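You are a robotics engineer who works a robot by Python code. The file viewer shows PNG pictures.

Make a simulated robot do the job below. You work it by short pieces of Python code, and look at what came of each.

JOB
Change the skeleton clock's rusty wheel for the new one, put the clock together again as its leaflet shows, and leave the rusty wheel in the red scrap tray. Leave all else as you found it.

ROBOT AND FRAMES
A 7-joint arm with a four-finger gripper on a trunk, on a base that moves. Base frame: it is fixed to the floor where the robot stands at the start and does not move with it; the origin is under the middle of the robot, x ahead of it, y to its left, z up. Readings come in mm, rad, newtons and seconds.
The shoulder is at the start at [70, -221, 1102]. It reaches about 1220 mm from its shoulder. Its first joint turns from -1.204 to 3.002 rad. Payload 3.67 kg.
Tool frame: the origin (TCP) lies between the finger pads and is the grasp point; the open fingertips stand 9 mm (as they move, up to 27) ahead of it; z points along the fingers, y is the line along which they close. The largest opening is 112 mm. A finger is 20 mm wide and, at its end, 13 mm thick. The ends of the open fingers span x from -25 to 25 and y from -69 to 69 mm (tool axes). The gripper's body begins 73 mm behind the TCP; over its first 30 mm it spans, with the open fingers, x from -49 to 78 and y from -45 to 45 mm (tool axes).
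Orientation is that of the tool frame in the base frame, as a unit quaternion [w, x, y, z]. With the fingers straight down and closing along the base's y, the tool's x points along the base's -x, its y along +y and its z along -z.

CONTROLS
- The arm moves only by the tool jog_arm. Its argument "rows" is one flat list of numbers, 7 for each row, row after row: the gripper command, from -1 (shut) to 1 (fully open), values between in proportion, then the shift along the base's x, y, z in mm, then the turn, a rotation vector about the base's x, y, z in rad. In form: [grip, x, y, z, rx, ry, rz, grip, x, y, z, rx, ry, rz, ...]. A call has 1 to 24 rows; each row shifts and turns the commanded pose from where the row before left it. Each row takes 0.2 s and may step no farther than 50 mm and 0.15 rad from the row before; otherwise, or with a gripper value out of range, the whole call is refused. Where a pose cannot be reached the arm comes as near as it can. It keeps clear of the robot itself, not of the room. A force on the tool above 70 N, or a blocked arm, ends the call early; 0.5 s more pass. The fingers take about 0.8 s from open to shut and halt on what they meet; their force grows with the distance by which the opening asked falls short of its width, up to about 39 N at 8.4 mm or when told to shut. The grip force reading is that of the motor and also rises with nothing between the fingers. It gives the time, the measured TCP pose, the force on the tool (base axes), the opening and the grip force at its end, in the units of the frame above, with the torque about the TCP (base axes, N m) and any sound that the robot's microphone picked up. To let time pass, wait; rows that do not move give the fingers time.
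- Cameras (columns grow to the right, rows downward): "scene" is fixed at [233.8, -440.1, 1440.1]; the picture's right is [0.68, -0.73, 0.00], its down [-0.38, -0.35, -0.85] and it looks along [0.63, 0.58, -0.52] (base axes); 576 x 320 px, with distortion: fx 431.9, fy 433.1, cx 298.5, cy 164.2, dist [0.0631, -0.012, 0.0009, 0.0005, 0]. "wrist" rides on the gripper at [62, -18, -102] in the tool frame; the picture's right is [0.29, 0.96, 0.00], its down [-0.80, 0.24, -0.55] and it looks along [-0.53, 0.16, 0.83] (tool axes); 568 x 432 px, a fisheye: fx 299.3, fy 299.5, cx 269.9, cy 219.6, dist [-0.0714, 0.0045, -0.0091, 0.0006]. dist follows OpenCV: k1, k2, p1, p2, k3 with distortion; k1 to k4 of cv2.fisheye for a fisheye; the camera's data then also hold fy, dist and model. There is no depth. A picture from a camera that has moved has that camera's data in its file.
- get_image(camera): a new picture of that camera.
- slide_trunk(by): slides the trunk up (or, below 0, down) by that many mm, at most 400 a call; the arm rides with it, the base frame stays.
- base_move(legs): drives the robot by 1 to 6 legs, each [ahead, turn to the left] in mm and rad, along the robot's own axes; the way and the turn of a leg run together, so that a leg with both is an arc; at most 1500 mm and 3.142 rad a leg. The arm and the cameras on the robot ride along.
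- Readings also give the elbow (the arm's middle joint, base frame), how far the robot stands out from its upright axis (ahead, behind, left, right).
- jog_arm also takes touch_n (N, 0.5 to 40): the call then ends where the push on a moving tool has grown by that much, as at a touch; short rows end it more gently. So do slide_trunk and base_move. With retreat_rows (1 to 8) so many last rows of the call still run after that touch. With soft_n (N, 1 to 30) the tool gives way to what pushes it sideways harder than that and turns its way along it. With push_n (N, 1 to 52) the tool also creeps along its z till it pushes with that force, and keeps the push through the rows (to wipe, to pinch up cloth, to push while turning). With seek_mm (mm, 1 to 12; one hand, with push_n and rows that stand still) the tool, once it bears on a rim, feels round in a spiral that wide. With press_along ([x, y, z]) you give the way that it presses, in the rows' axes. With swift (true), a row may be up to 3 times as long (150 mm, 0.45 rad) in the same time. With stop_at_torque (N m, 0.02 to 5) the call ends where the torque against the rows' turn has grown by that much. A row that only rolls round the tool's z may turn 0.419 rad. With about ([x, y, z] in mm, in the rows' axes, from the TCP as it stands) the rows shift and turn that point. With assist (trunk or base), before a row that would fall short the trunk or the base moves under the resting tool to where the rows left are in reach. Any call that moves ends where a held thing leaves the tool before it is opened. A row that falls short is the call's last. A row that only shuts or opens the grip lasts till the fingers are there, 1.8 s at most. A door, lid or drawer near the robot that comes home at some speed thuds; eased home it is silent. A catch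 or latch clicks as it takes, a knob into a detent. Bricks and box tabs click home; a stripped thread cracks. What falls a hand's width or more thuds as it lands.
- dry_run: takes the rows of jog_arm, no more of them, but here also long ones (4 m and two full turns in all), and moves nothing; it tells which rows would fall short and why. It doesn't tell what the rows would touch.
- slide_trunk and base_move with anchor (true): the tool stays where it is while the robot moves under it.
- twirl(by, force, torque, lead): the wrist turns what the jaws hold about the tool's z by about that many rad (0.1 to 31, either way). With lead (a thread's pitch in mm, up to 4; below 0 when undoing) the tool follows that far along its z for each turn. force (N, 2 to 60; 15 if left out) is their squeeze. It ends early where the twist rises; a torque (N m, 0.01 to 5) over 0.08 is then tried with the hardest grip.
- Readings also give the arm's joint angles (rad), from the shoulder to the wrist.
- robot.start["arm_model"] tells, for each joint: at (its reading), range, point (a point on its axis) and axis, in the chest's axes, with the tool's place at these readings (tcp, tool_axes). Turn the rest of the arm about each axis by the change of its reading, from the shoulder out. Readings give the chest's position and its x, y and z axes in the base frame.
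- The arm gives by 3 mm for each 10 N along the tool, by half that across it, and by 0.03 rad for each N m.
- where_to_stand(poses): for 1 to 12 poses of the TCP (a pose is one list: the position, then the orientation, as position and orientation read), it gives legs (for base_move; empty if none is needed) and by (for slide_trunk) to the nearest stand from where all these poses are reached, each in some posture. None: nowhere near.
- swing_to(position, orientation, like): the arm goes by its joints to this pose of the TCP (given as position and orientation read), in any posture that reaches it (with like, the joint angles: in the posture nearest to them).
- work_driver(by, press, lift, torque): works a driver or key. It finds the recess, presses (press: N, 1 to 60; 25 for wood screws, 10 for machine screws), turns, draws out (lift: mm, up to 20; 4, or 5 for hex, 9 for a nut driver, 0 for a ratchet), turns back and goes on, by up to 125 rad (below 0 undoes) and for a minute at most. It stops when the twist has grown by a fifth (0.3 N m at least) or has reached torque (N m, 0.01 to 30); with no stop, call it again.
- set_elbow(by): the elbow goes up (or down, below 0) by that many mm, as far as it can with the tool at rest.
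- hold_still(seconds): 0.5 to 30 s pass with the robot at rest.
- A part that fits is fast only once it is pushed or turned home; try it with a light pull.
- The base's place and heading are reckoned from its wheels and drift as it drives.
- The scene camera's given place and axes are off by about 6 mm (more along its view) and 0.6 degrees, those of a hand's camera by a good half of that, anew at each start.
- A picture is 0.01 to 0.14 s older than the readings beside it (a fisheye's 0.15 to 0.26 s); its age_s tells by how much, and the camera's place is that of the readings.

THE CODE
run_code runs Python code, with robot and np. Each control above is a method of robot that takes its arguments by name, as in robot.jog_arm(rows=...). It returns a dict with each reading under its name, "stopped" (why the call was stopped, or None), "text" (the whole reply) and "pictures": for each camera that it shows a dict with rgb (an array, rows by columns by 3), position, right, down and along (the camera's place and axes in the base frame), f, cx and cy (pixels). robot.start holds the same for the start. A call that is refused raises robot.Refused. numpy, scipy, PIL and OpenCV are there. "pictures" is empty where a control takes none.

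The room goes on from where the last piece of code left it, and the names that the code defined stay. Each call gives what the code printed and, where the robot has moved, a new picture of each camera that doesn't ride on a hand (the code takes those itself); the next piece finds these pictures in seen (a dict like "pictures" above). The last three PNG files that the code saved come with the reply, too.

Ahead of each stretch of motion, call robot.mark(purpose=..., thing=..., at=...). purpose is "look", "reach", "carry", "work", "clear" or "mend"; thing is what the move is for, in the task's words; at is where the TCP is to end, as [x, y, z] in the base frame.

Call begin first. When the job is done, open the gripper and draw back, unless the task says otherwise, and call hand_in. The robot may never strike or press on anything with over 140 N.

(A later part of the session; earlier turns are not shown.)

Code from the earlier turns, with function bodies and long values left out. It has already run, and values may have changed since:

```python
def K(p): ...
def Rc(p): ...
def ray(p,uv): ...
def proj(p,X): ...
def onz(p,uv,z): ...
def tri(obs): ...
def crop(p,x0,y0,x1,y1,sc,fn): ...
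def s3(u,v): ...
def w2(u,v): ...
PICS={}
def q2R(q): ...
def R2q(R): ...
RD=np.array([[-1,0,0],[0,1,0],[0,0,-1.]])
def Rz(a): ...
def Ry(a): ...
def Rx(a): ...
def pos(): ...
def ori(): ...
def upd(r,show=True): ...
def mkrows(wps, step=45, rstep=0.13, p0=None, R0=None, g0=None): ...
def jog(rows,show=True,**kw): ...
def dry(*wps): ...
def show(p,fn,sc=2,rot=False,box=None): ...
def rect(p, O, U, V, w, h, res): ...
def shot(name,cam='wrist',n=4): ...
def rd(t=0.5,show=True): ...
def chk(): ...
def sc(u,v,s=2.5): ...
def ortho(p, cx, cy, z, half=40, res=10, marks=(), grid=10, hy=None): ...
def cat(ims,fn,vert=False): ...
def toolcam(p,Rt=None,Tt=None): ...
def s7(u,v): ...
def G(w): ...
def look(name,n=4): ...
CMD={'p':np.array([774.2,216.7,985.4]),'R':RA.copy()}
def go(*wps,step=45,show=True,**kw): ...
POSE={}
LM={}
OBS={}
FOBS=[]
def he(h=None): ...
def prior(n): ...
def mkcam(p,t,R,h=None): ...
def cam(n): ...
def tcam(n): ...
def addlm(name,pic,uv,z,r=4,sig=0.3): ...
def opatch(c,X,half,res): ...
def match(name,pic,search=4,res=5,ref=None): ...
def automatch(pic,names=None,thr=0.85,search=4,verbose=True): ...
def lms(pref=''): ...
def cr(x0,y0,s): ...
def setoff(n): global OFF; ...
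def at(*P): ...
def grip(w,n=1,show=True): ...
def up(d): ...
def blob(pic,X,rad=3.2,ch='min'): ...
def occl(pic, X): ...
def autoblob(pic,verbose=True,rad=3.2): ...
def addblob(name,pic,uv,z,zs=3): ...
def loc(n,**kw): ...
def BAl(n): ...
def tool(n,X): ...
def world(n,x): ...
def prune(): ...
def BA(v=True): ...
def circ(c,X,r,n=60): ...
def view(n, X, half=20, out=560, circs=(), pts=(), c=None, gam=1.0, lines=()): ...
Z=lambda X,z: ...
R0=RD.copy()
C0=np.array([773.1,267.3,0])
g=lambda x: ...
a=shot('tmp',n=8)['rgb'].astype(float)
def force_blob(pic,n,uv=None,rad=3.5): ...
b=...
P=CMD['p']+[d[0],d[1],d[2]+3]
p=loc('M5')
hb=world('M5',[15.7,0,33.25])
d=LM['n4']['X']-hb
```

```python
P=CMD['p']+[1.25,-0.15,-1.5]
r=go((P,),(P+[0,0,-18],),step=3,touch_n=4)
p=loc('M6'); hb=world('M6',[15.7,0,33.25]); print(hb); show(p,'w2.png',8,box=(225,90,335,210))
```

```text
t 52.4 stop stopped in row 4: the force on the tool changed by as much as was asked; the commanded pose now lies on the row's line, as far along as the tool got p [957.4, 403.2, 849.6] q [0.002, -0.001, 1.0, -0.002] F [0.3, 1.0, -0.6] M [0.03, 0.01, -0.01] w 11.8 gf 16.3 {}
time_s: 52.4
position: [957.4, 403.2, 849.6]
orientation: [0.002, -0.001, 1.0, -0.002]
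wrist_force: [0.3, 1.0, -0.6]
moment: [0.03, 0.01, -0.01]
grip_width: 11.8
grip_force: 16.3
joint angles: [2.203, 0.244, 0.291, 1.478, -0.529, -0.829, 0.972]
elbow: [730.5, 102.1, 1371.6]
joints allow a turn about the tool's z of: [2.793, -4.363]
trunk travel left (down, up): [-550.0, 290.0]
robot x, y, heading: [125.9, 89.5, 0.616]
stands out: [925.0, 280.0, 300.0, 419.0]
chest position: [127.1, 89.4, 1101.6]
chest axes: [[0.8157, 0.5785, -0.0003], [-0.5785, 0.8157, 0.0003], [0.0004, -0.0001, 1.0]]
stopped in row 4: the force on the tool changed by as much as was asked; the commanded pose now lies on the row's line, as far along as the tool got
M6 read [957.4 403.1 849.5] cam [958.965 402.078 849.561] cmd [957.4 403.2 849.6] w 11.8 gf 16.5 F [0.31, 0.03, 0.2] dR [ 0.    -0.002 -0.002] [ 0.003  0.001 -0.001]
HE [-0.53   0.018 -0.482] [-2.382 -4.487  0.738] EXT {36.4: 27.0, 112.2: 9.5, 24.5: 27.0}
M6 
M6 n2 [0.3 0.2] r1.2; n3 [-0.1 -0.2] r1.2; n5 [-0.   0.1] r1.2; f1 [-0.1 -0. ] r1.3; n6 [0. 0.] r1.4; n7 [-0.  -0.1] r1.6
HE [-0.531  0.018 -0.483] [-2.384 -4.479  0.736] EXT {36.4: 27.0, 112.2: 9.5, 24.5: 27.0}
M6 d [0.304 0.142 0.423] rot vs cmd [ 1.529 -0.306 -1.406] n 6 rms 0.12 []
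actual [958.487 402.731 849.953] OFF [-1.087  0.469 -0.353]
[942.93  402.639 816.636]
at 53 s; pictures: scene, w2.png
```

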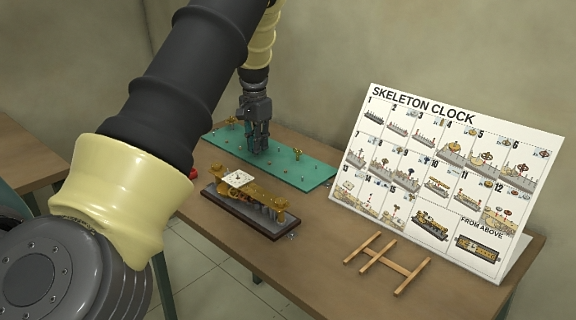

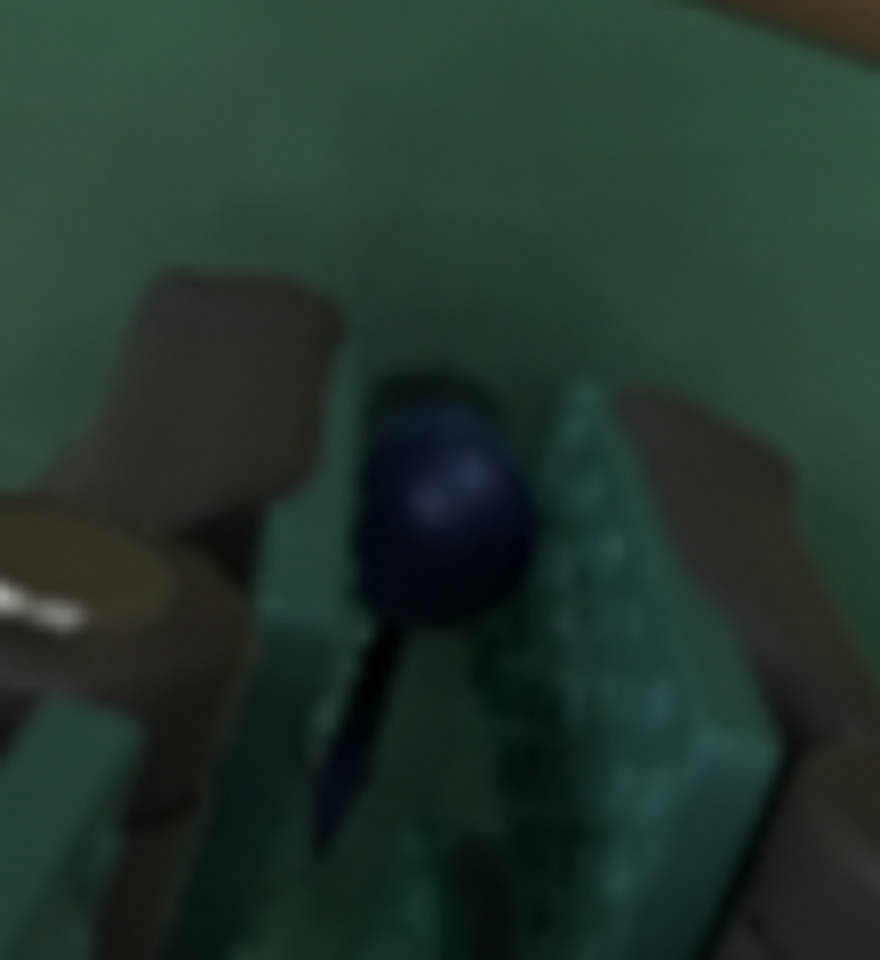

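```python
P=CMD['p']+[-0.25,-0.45,0]
r=go((P,),(P+[0,0,-3],None,None,1.0),(P+[0,0,-14],None,None,2.0),touch_n=4)
p=loc('M7'); hb=world('M7',[15.7,0,33.25]); print(hb); show(p,'w2.png',8,box=(225,90,335,210))
```

```text
t 55.5 stop stopped in row 10: the force on the tool changed by as much as was asked; the commanded pose now lies on the row's line, as far along as the tool got p [958.8, 402.5, 839.1] q [0.002, -0.001, 1.0, -0.002] F [-0.1, 0.9, 0.7] M [0.01, 0.02, -0.01] w 11.8 gf 16.3 {}
time_s: 55.5
position: [958.8, 402.5, 839.1]
orientation: [0.002, -0.001, 1.0, -0.002]
wrist_force: [-0.1, 0.9, 0.7]
moment: [0.01, 0.02, -0.01]
grip_width: 11.8
grip_force: 16.3
joint angles: [2.189, 0.243, 0.288, 1.475, -0.529, -0.817, 0.97]
elbow: [732.1, 105.8, 1369.5]
joints allow a turn about the tool's z of: [2.793, -4.363]
trunk travel left (down, up): [-550.0, 290.0]
robot x, y, heading: [125.9, 89.5, 0.616]
stands out: [925.0, 280.0, 300.0, 418.0]
chest position: [126.9, 89.3, 1101.6]
chest axes: [[0.8157, 0.5785, -0.0001], [-0.5785, 0.8157, 0.0003], [0.0003, -0.0002, 1.0]]
stopped in row 10: the force on the tool changed by as much as was asked; the commanded pose now lies on the row's line, as far along as the tool got
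M7 read [958.8 402.5 839.1] cam [959.213 401.146 839.888] cmd [958.8 402.5 839.1] w 11.8 gf 16.3 F [-0.81, 0.37, 1.1] dR [ 0.    -0.    -0.002] [ 0.001  0.003 -0.004]
HE [-0.567  0.043 -0.468] [-2.247 -4.155  0.812] EXT {36.4: 27.0, 112.2: 9.5, 24.5: 27.0}
M7 
M7 n2 [0.1 0.2] r1.2; n3 [-0.  -0.3] r1.1; n5 [-0.   0.1] r1.2; f1 [-0.2 -0. ] r1.3; n6 [-0.1  0. ] r1.3; n7 [0. 0.] r1.8
HE [-0.567  0.043 -0.468] [-2.247 -4.155  0.812] EXT {36.4: 27.0, 112.2: 9.5, 24.5: 27.0}
M7 d [-0.121  0.682 -0.424] rot vs cmd [ 0.672  1.895 -2.301] n 6 rms 0.14 []
actual [958.885 402.505 839.07 ] OFF [-0.085 -0.005  0.03 ]
[943.255 402.399 805.787]
at 56 s; pictures: scene, w2.png
```

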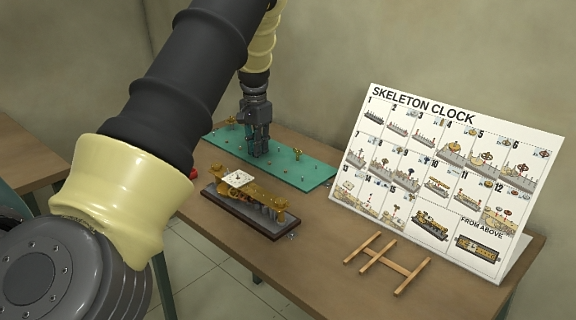

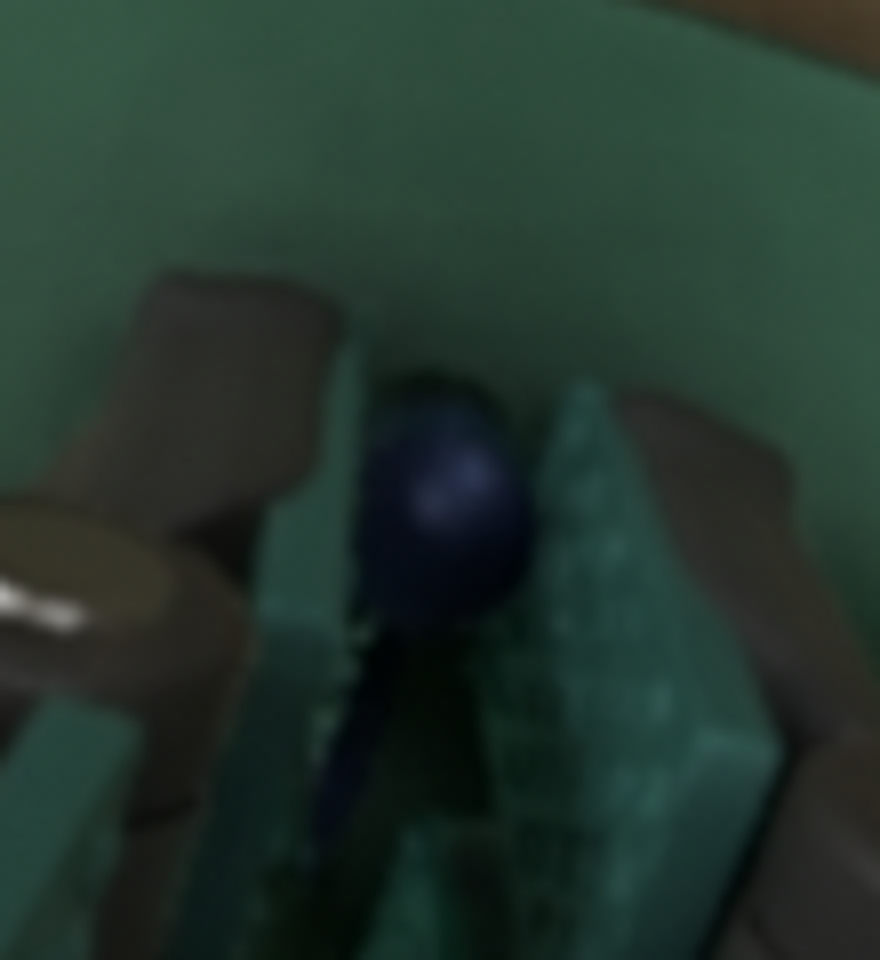

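```python
robot.mark(purpose='clear',thing='clock hands',at=[959,402,875])
grip(24)
p=loc('M8')
go((up(30),None,G(44)),step=15)
p=loc('M9')
N4=np.array([942.8,402.3,0])
cs=[(Z(N4,805.3),6),(Z(N4,811.5),6),(Z(N4,817.5),6)]
cat([view(n,Z(N4,811),30,700,cs,gam=0.5) for n in ['M8','M9']],'w2.png')
show(p,'w1.png',2.5)
```

```text
t 56.6 stop None p [958.8, 402.7, 839.3] q [0.002, 0.0, 1.0, -0.002] F [0.2, -0.1, -0.3] M [0.01, 0.03, 0.0] w 23.6 gf 0.1 {}
M8 read [958.8 402.8 839.3] cam [959.264 401.458 840.064] cmd [958.8 402.5 839.1] w 23.6 gf 0.0 F [-0.06, 0.23, 0.3] dR [ 0.    -0.    -0.002] [ 0.001  0.004 -0.004]
HE [-0.596  0.059 -0.458] [-2.158 -3.905  0.853] EXT {36.4: 27.1, 112.2: 9.6, 24.5: 27.0}
M8 
M8 n2 [0.1 0.2] r1.1; n3 [ 0.  -0.3] r1.2; n5 [-0.1  0.1] r1.3; f1 [-0.2 -0. ] r1.3; n6 [ 0.2 -0.1] r1.4; n7 [-0.1  0. ] r1.8
HE [-0.596  0.058 -0.458] [-2.159 -3.902  0.852] EXT {36.4: 27.1, 112.2: 9.6, 24.5: 27.0}
M8 d [-0.034  0.541 -0.402] rot vs cmd [ 0.71   2.068 -2.47 ] n 6 rms 0.15 []
actual [958.997 402.67  839.28 ] OFF [-0.197 -0.17  -0.18 ]
t 58.0 stop None p [956.3, 402.7, 868.6] q [0.002, 0.0, 1.0, -0.002] F [-0.6, 0.3, 0.0] M [0.0, 0.02, -0.01] w 43.8 gf 0.1 {}
M9 read [956.6 402.4 868.5] cam [956.914 400.962 870.144] cmd [958.8 402.5 869.1] w 43.8 gf 0.1 F [-0.34, 0.17, 0.23] dR [ 0.002  0.004 -0.002] [ 0.003  0.003 -0.003]
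HE [-0.603  0.02  -0.447] [-2.418 -3.98   0.646] EXT {36.4: 27.0, 112.2: 9.6, 24.5: 27.0}
M9 
M9 n2 [-0.  0.] r1.3; n3 [-0.1 -0. ] r1.2; n1 [ 0.5 -0.1] r1.6; f1 [-0.1 -0.2] r1.3; n6 [0.2 0.1] r1.4; n7 [ 0.  -0.2] r1.8
HE [-0.603  0.019 -0.446] [-2.42  -3.981  0.647] EXT {36.4: 27.0, 112.2: 9.6, 24.5: 27.0}
M9 d [ 1.273  0.155 -0.07 ] rot vs cmd [ 2.423  3.035 -2.352] n 5 rms 0.11 []
actual [958.031 401.836 869.252] OFF [ 0.769  0.664 -0.152]
at 58 s; pictures: scene, w2.png, w1.png
```

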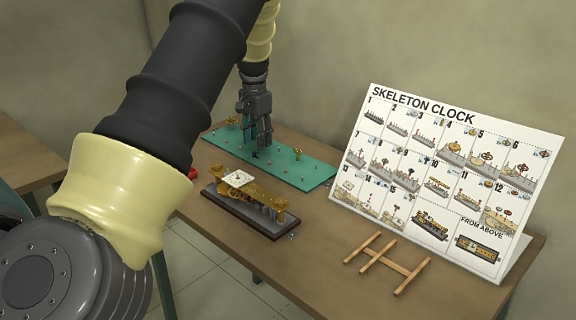

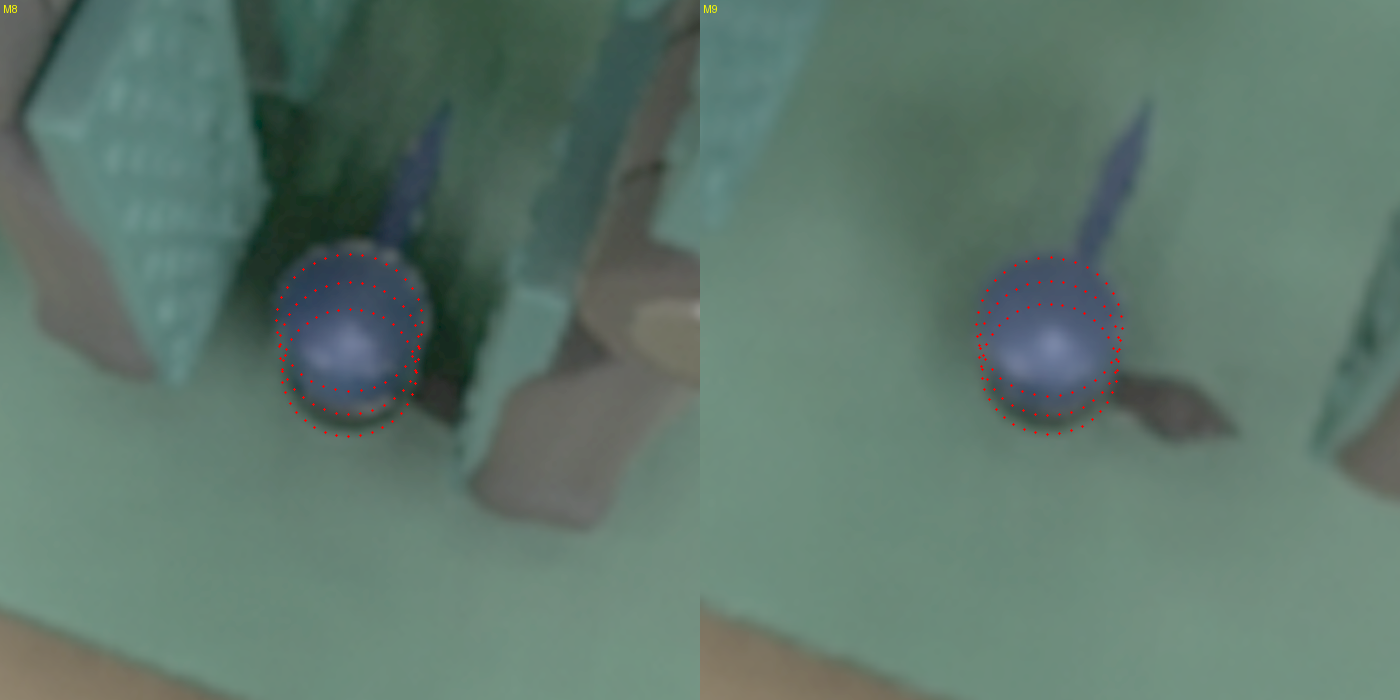

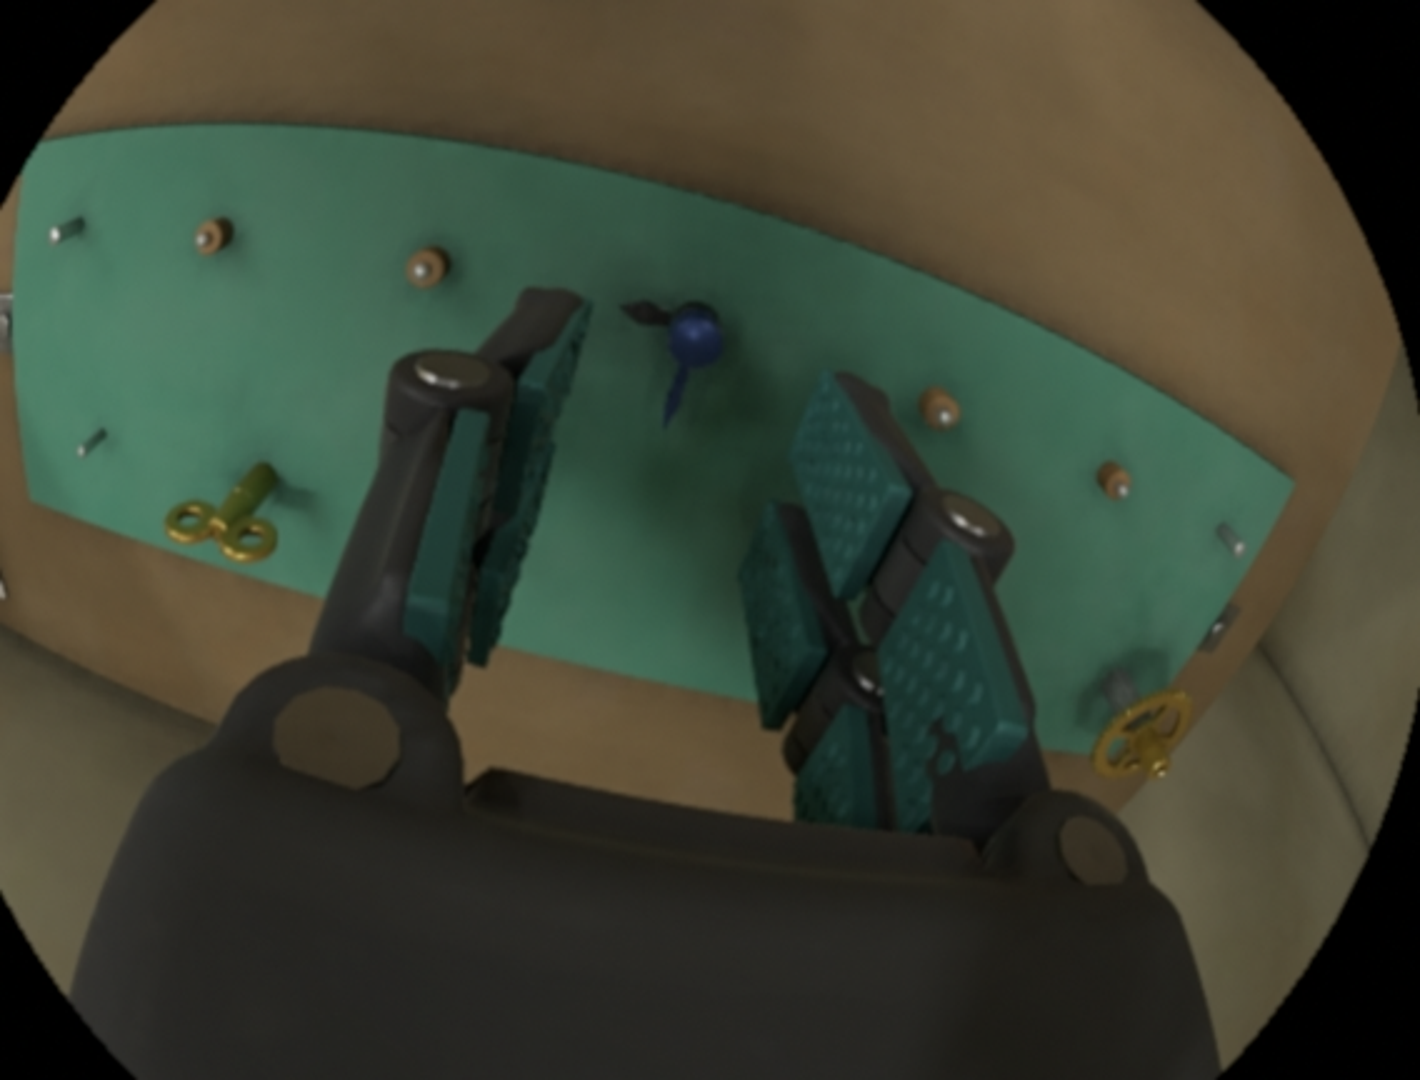

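```python
LM['n4']['on']=False; LM['f2']['on']=False
RC=Rz(np.pi/2+0.0037)@RD
robot.mark(purpose='reach',thing='dial',at=[773,267,892])
go((at(900,360,920),Rz(0.5)@RD,G(70)),(at(773.1,267.3,916),RC),step=30)
p=loc('D1'); show(p,'w1.png',2.5)
cat([ortho(cam('D1'),773,267,871.6,40,12,hy=45)],'w2.png')
```

```text
t 61.5 stop None p [773.5, 266.7, 916.9] q [0.003, 0.708, -0.706, 0.0] F [0.6, -0.1, -0.5] M [-0.02, 0.01, 0.02] w 69.9 gf 0.0 {}
D1 read [773.6 266.6 916.9] cam [774.501 267.267 918.213] cmd [773.869 267.964 915.848] w 69.9 gf 0.1 F [0.1, 0.43, 0.03] dR [-0.004  0.004 -0.001] [-0.006  0.006 -0.005]
HE [-0.584  0.055 -0.383] [-2.227 -4.298  0.628] EXT {36.4: 27.0, 112.2: 9.6, 24.5: 27.0}
D1 d5 0.99 [ 0. -0.]; d7 0.94 [-0.1  0. ]; d8 0.97 [-0.1 -0. ]; d10 0.87 [ 0.  -0.1]; d1 0.97 [0.1 0. ]; d2 0.96 [ 0.1 -0. ]; d4 0.98 [-0.  0.]; nutL 0.90 [ 0.1 -0.1]; dialNR 0.97 [-0.2  0.2]
D1 f3 [-0.1 -0.1] r1.6; n2 [-0.  -0.3] r1.4; n1 [0.  0.5] r1.8; f1 [ 0.3 -0.1] r1.6
HE [-0.585  0.055 -0.383] [-2.23  -4.291  0.626] EXT {36.4: 27.0, 112.2: 9.6, 24.5: 27.0}
D1 d [-0.93  -0.376 -0.017] rot vs cmd [-5.046  5.047 -2.13 ] n 12 rms 0.17 []
actual [773.12  266.558 917.54 ] OFF [ 0.749  1.406 -1.692]
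at 62 s; pictures: scene, w1.png, w2.png
```

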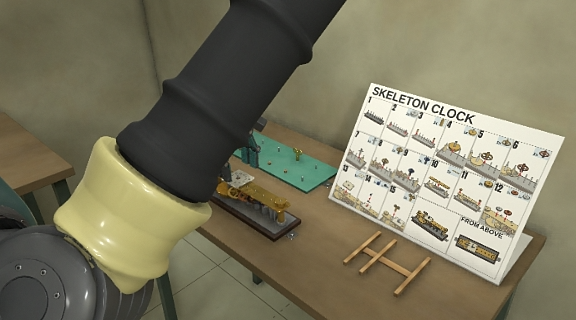

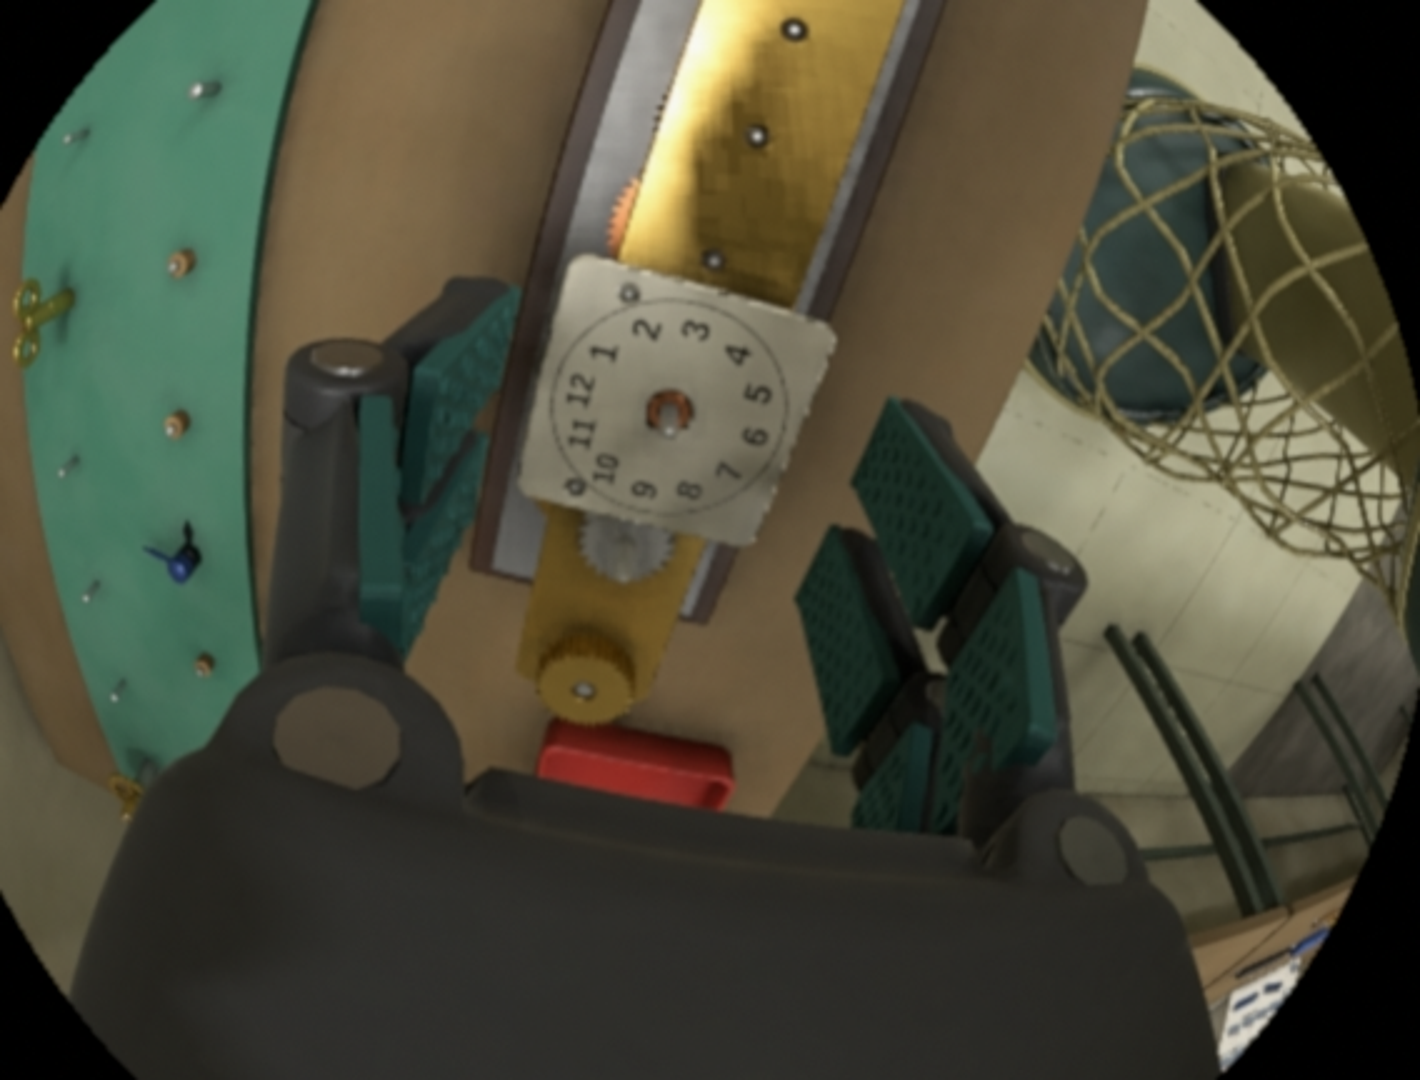

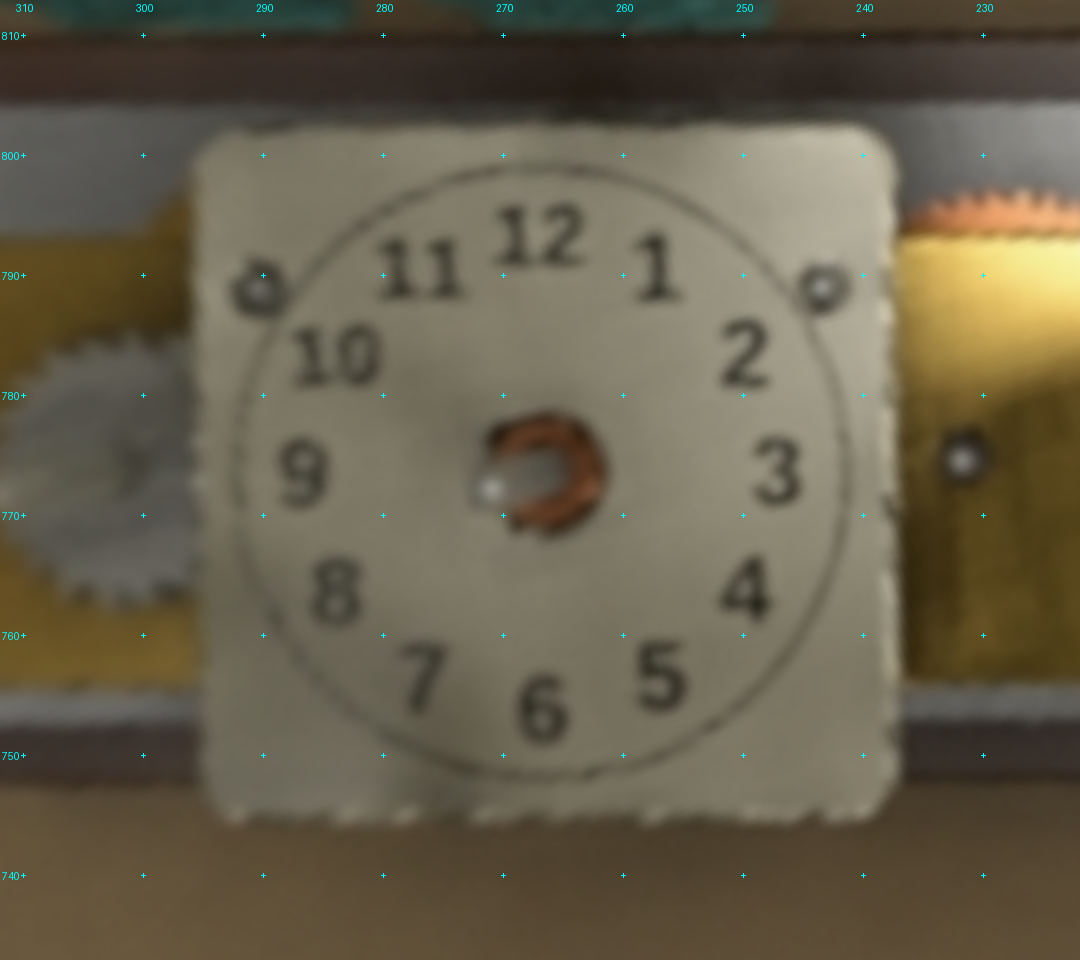

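```python
for xy,uv in [((25,-1),sc(521,289)),((25,1),sc(890,398)),((5,1),sc(851,482)),((-5,1),sc(832,527)),((-25,1),sc(796,601))]: FOBS.append((69.9,xy,uv))
def fixR(n,Rdes):
    # command that should give Rdes, from the error seen in picture n
    E=POSE[n][1]@PICS[n]['cmdR'].T; return E.T@Rdes
D0=np.array([773.45,266.7,871.5])
go((at(773.45,266.7,891.5),fixR('D1',RC),G(67)),step=10)
p=loc('D2'); print(tool('D2',D0))
```

```text
t 63.0 stop None p [771.3, 266.6, 890.5] q [-0.001, 0.708, -0.707, 0.0] F [-0.3, 0.1, 0.7] M [0.03, 0.02, -0.01] w 66.5 gf 0.1 {}
D2 read [771.8 266.4 891. ] cam [773.275 266.601 890.891] cmd [774.199 268.106 889.808] w 66.5 gf 0.0 F [0.0, 0.27, 0.01] dR [-0.004  0.004 -0.004] [-0.003  0.004 -0.007]
HE [-0.569  0.029 -0.366] [-2.306 -4.34   0.912] EXT {36.4: 27.1, 112.2: 9.6, 24.5: 27.1, 69.9: 23.2}
D2 d5 0.97 [0. 0.]; d7 0.89 [-0. -0.]; d8 0.95 [-0.  0.]; d10 0.90 [-0. -0.]; d1 0.96 [ 0. -0.]; d2 0.95 [0. 0.]; d4 0.98 [0.  0.1]; dialNR 0.96 [-0.1 -0.1]
D2 f3 [-0.2  0. ] r1.6; n2 [ 0.1 -0.1] r1.4; n3 [-0. -0.] r1.4; n1 [0.2 0.6] r1.7
HE [-0.569  0.029 -0.365] [-2.308 -4.339  0.908] EXT {36.4: 27.1, 112.2: 9.6, 24.5: 27.1, 69.9: 23.2}
D2 d [ 0.268 -0.458 -0.553] rot vs cmd [-3.428  3.536 -5.232] n 11 rms 0.08 []
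actual [772.806 266.043 890.393] OFF [ 1.393  2.064 -0.585]
[-0.627 -0.616 18.895]
at 63 s; pictures: scene
```

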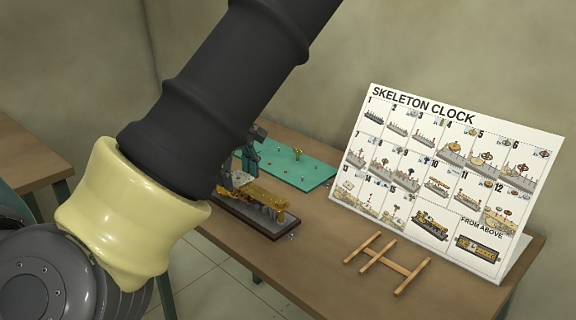

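```python
go((CMD['p']+[0.6,0.5,0.5],None,G(62)))
grip(53.5)
p=loc('D3'); print(tool('D3',D0))
robot.mark(purpose='carry',thing='dial',at=[868,-80,838])
r=go((up(6),None,None,2),(up(18),None,None,4),touch_n=12)
if not r['stopped']:
    p=look('D4'); show(p,'w1.png',2.5)
```

```text
t 64.0 stop None p [772.5, 266.1, 891.6] q [-0.001, 0.708, -0.707, 0.0] F [0.7, 0.0, -0.3] M [-0.02, 0.01, 0.0] w 61.4 gf 0.0 {}
t 64.7 stop None p [772.5, 266.2, 891.6] q [-0.001, 0.708, -0.707, -0.001] F [0.0, 0.7, 0.7] M [0.03, 0.03, 0.03] w 58.0 gf 19.5 {}
D3 read [772.6 266.2 891.6] cam [774.035 267.991 892.025] cmd [774.799 268.606 890.308] w 58.0 gf 19.1 F [-0.26, 0.05, 0.5] dR [-0.002  0.005 -0.004] [-0.003  0.005 -0.005]
HE [-0.567  0.033 -0.346] [-2.314 -4.346  0.975] EXT {36.4: 27.1, 112.2: 9.6, 24.5: 27.1, 69.9: 23.3}
D3 d5 0.90 [-0.1  0.1]; d8 0.98 [0.1 0. ]; d10 0.90 [ 0.1 -0. ]; d1 0.96 [ 0. -0.]; d2 0.97 [-0. -0.]; d4 0.98 [-0.1  0.1]; nutL 0.87 [-0.2 -0. ]; dialNR 0.92 [ 0.9 -0.9]
D3 f3 [-0.1  0. ] r1.8; f4 [-0.1  0. ] r1.7; n2 [ 0.1 -0.1] r1.3; n3 [0.  0.1] r1.4; n1 [0.  0.5] r1.7
HE [-0.568  0.032 -0.346] [-2.32  -4.337  0.971] EXT {36.4: 27.1, 112.2: 9.6, 24.5: 27.1, 69.9: 23.3}
D3 d [ 0.107 -0.23  -0.276] rot vs cmd [-3.084  5.382 -5.09 ] n 12 rms 0.55 [('dialNR', [1.1, 2.4])]
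actual [773.425 266.866 891.536] OFF [ 1.374  1.741 -1.229]
[ 0.205 -0.031 20.036]
t 67.1 stop None p [773.6, 268.8, 910.2] q [0.0, 0.708, -0.707, -0.001] F [-0.8, 0.2, -0.1] M [0.0, -0.02, 0.0] w 58.0 gf 19.7 {}
D4 read [773.5 268.8 910.2] cam [773.793 268.325 910.047] cmd [774.799 268.606 908.308] w 58.0 gf 19.5 F [0.09, -0.14, -0.17] dR [-0.004  0.006 -0.004] [-0.003  0.007 -0.007]
at 68 s; pictures: scene, w1.png
```

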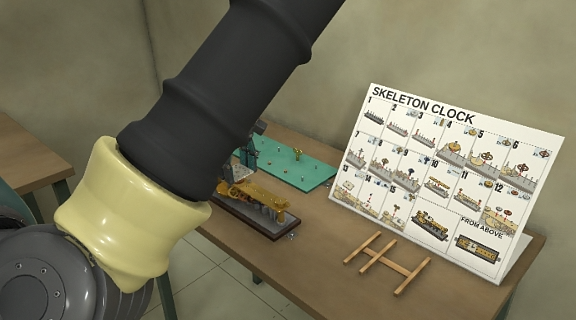

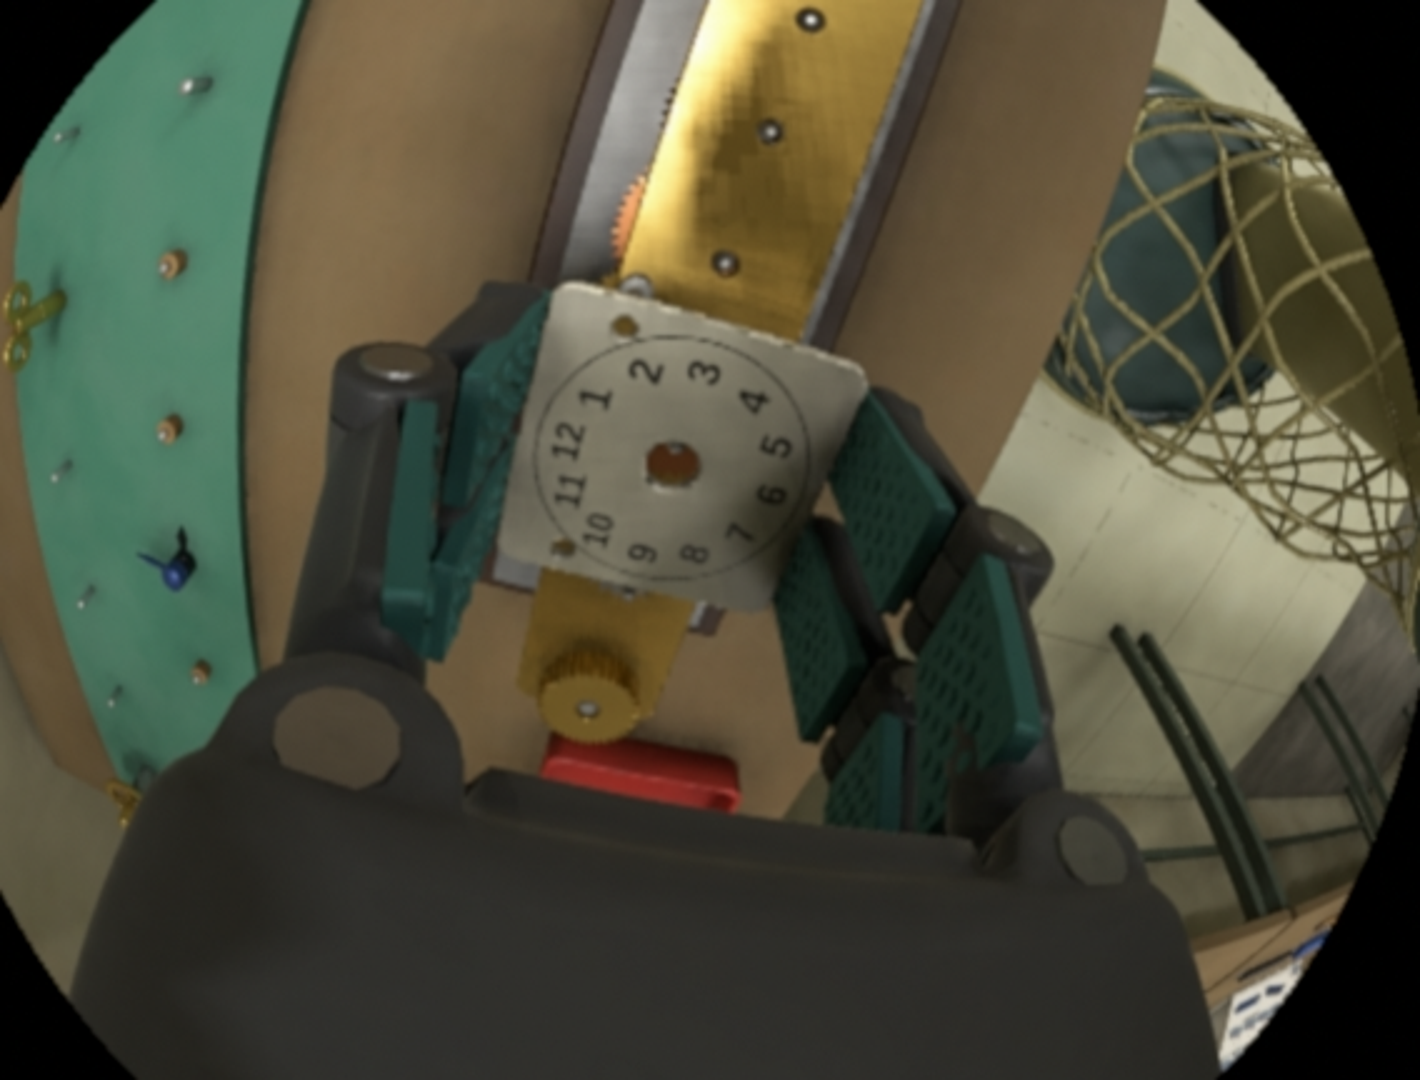

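```python
for k in [k for k in OBS if k[1]=='dialNR']: del OBS[k]
del LM['dialNR']
for n in LM:
    if n[0]=='d': LM[n]['on']=False
go((at(775,255,922),),(at(830,80,915),Rz(0.7)@RD),(at(866,-76,868),R0),step=35)
p=look('D5'); show(p,'w1.png',2.5)
S=shot('S4','scene',6); show(S,'s.png',8,box=(320,200,460,310))
```

```text
t 71.5 stop None p [866.7, -73.8, 868.1] q [0.001, 0.001, 1.0, 0.001] F [0.9, 0.8, -0.5] M [-0.01, 0.03, 0.0] w 58.0 gf 19.8 {}
D5 read [866.8 -74.  868.1] cam [866.321 -74.807 869.202] cmd [867.374 -74.259 866.771] w 58.0 gf 19.0 F [0.09, 0.22, -0.04] dR [ 0.002 -0.002 -0.002] [ 0.001  0.002 -0.001]
at 72 s; pictures: scene, w1.png, s.png
```

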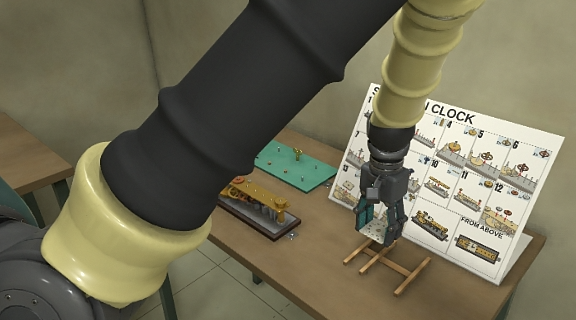

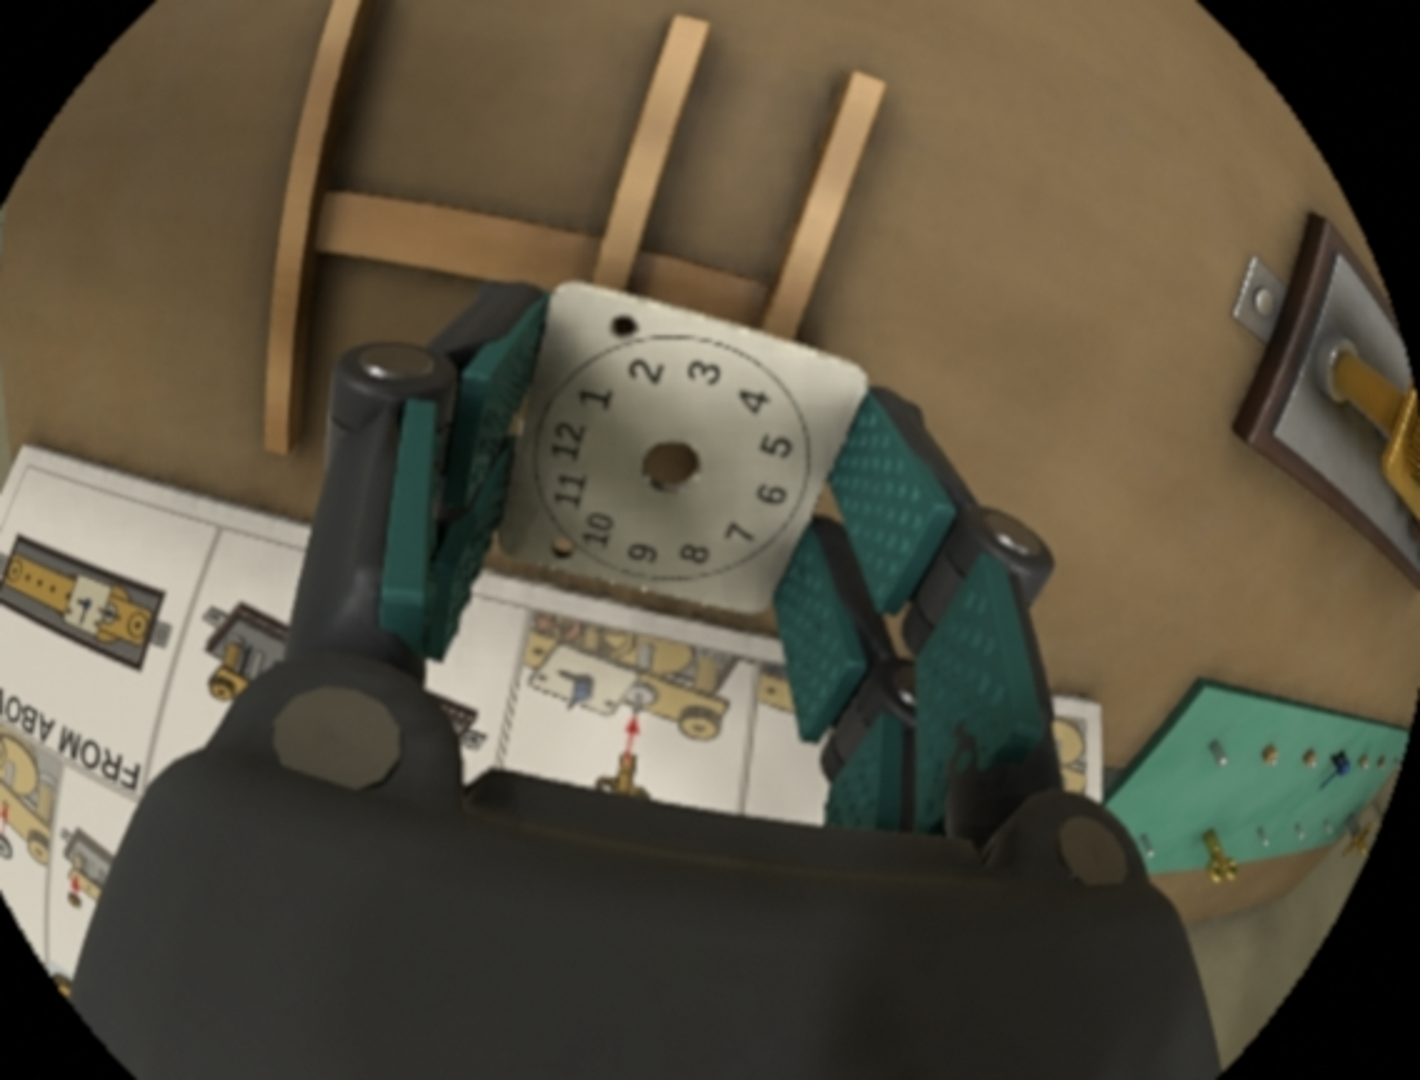

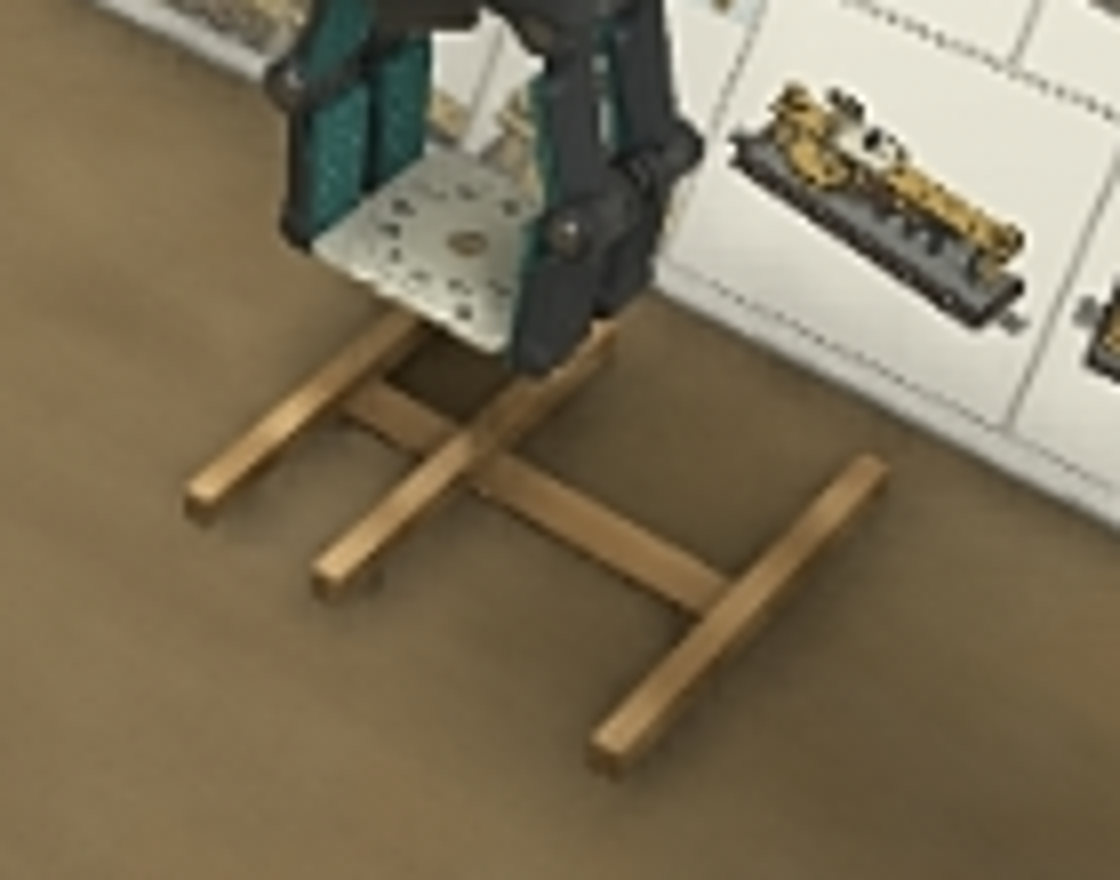

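```python
c=cam('D5')
cat([ortho(c,840,-115,808,80,5,hy=100)],'w1.png')
for z in (806,808,810): print(z,onz(c,sc(691,17),z),onz(c,sc(870,77),z),onz(c,sc(277,452),z))
```

```text
806 [780.568 -95.932 806.   ] [780.725 -55.136 806.   ] [ 911.763 -174.955  806.   ]
808 [780.865 -95.89  808.   ] [781.02  -55.588 808.   ] [ 910.47  -173.955  808.   ]
810 [781.163 -95.848 810.   ] [781.316 -56.041 810.   ] [ 909.177 -172.955  810.   ]
at 72 s; pictures: w1.png
```

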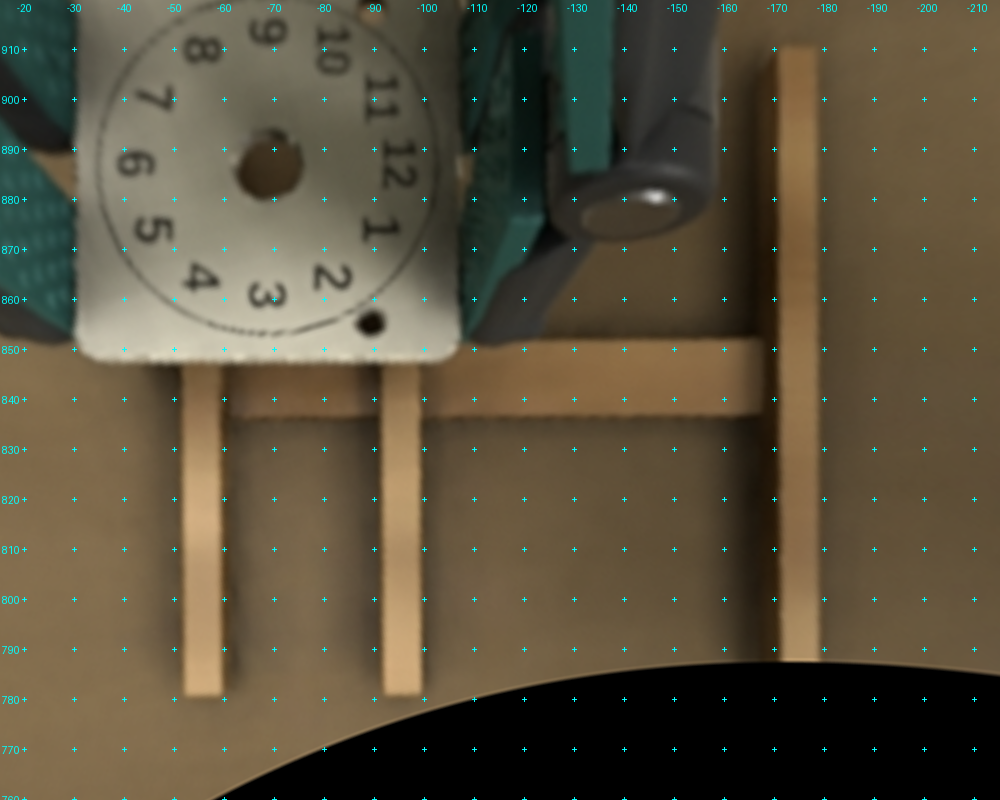

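```python
OFF=PICS['D5']['cmd']-prior('D5')[0]
go((at(879,-75.7,838),),step=15)
r=go((up(-12),),step=3,touch_n=3)
p=look('D6')
```

```text
t 73.0 stop None p [879.8, -76.2, 836.7] q [0.0, 0.001, 1.0, 0.001] F [0.1, -0.2, -0.5] M [-0.02, -0.01, 0.0] w 58.0 gf 19.6 {}
t 74.4 stop stopped in row 4: the force on the tool changed by as much as was asked; the commanded pose now lies on the row's line, as far along as the tool got p [877.4, -74.0, 831.7] q [0.001, 0.001, 1.0, 0.001] F [-1.0, 0.1, -0.1] M [0.03, -0.01, 0.01] w 58.0 gf 19.2 {}
time_s: 74.4
position: [877.4, -74.0, 831.7]
orientation: [0.001, 0.001, 1.0, 0.001]
wrist_force: [-1.0, 0.1, -0.1]
moment: [0.03, -0.01, 0.01]
grip_width: 58.0
grip_force: 19.2
joint angles: [2.766, 0.709, -0.405, 2.084, -0.89, -0.557, 0.728]
elbow: [656.5, -234.7, 1446.9]
joints allow a turn about the tool's z of: [4.014, -4.014]
trunk travel left (down, up): [-550.0, 290.0]
robot x, y, heading: [125.9, 89.5, 0.616]
stands out: [577.0, 280.0, 300.0, 663.0]
chest position: [127.8, 90.6, 1102.7]
chest axes: [[0.8157, 0.5785, -0.0001], [-0.5785, 0.8157, 0.0006], [0.0004, -0.0004, 1.0]]
stopped in row 4: the force on the tool changed by as much as was asked; the commanded pose now lies on the row's line, as far along as the tool got
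D6 read [877.4 -74.  831.6] cam [879.44  -75.452 831.683] cmd [877.4 -74.  831.7] w 58.0 gf 19.0 F [0.18, -0.1, -0.31] dR [0. 0. 0.] [ 0.001  0.003 -0.   ]
at 75 s; pictures: scene
```

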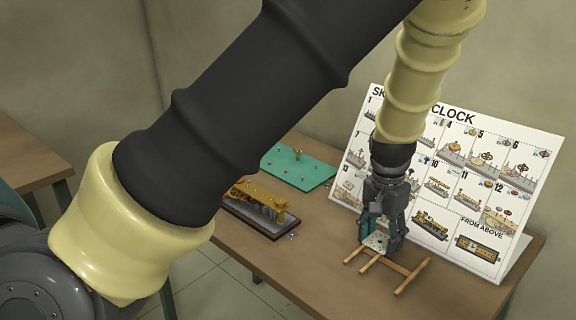

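```python
robot.mark(purpose='clear',thing='dial',at=[879,-75,865])
grip(68)
p=look('D7')
go((up(22),),step=15)
robot.mark(purpose='reach',thing='right nut',at=[774,122,893])
go((at(850,-20,905),None,G(40)),(at(774,122,918),),step=35)
p=loc('N1'); show(p,'w1.png',2.5); show(PICS['D7'],'w2.png',2.5)
```

```text
t 75.7 stop None p [877.9, -75.4, 830.6] q [0.0, 0.001, 1.0, 0.001] F [-0.4, 0.1, -0.7] M [0.03, 0.02, -0.02] w 67.8 gf 0.1 {}
D7 read [877.9 -75.3 830.6] cam [878.489 -76.165 830.741] cmd [877.4 -74.  831.7] w 67.8 gf 0.0 F [0.44, -0.5, -0.22] dR [0.    0.002 0.   ] [ 0.002  0.003 -0.001]
t 77.1 stop None p [879.6, -75.5, 852.4] q [0.0, 0.001, 1.0, 0.001] F [-0.8, 0.4, 0.6] M [0.0, 0.0, -0.02] w 67.8 gf 0.0 {}
t 79.3 stop None p [776.5, 118.7, 913.8] q [0.0, 0.001, 1.0, 0.001] F [0.3, -1.0, 0.6] M [0.03, -0.01, 0.0] w 39.4 gf 0.0 {}
N1 read [776.5 119.2 914. ] cam [777.718 119.912 914.413] cmd [774.814 122.144 916.12 ] w 39.4 gf 0.1 F [-0.08, 0.02, 0.3] dR [0.    0.002 0.   ] [ 0.001  0.004 -0.001]
HE [-0.602 -0.016 -0.377] [-2.405 -3.975  0.492] EXT {36.4: 27.1, 112.2: 9.6, 24.5: 27.1, 69.9: 23.3}
N1 nutR 0.85 [-0. -0.]; screwM 0.89 [ 0.  -0.2]; plNR 0.98 [0.1 0. ]
N1 
HE [-0.602 -0.016 -0.377] [-2.405 -3.97   0.493] EXT {36.4: 27.1, 112.2: 9.6, 24.5: 27.1, 69.9: 23.3}
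N1 d [-0.852  0.786 -0.021] rot vs cmd [0.739 3.685 0.544] n 3 rms 0.08 []
actual [776.257 120.342 914.186] OFF [-1.443  1.802  1.935]
at 80 s; pictures: scene, w1.png, w2.png
```

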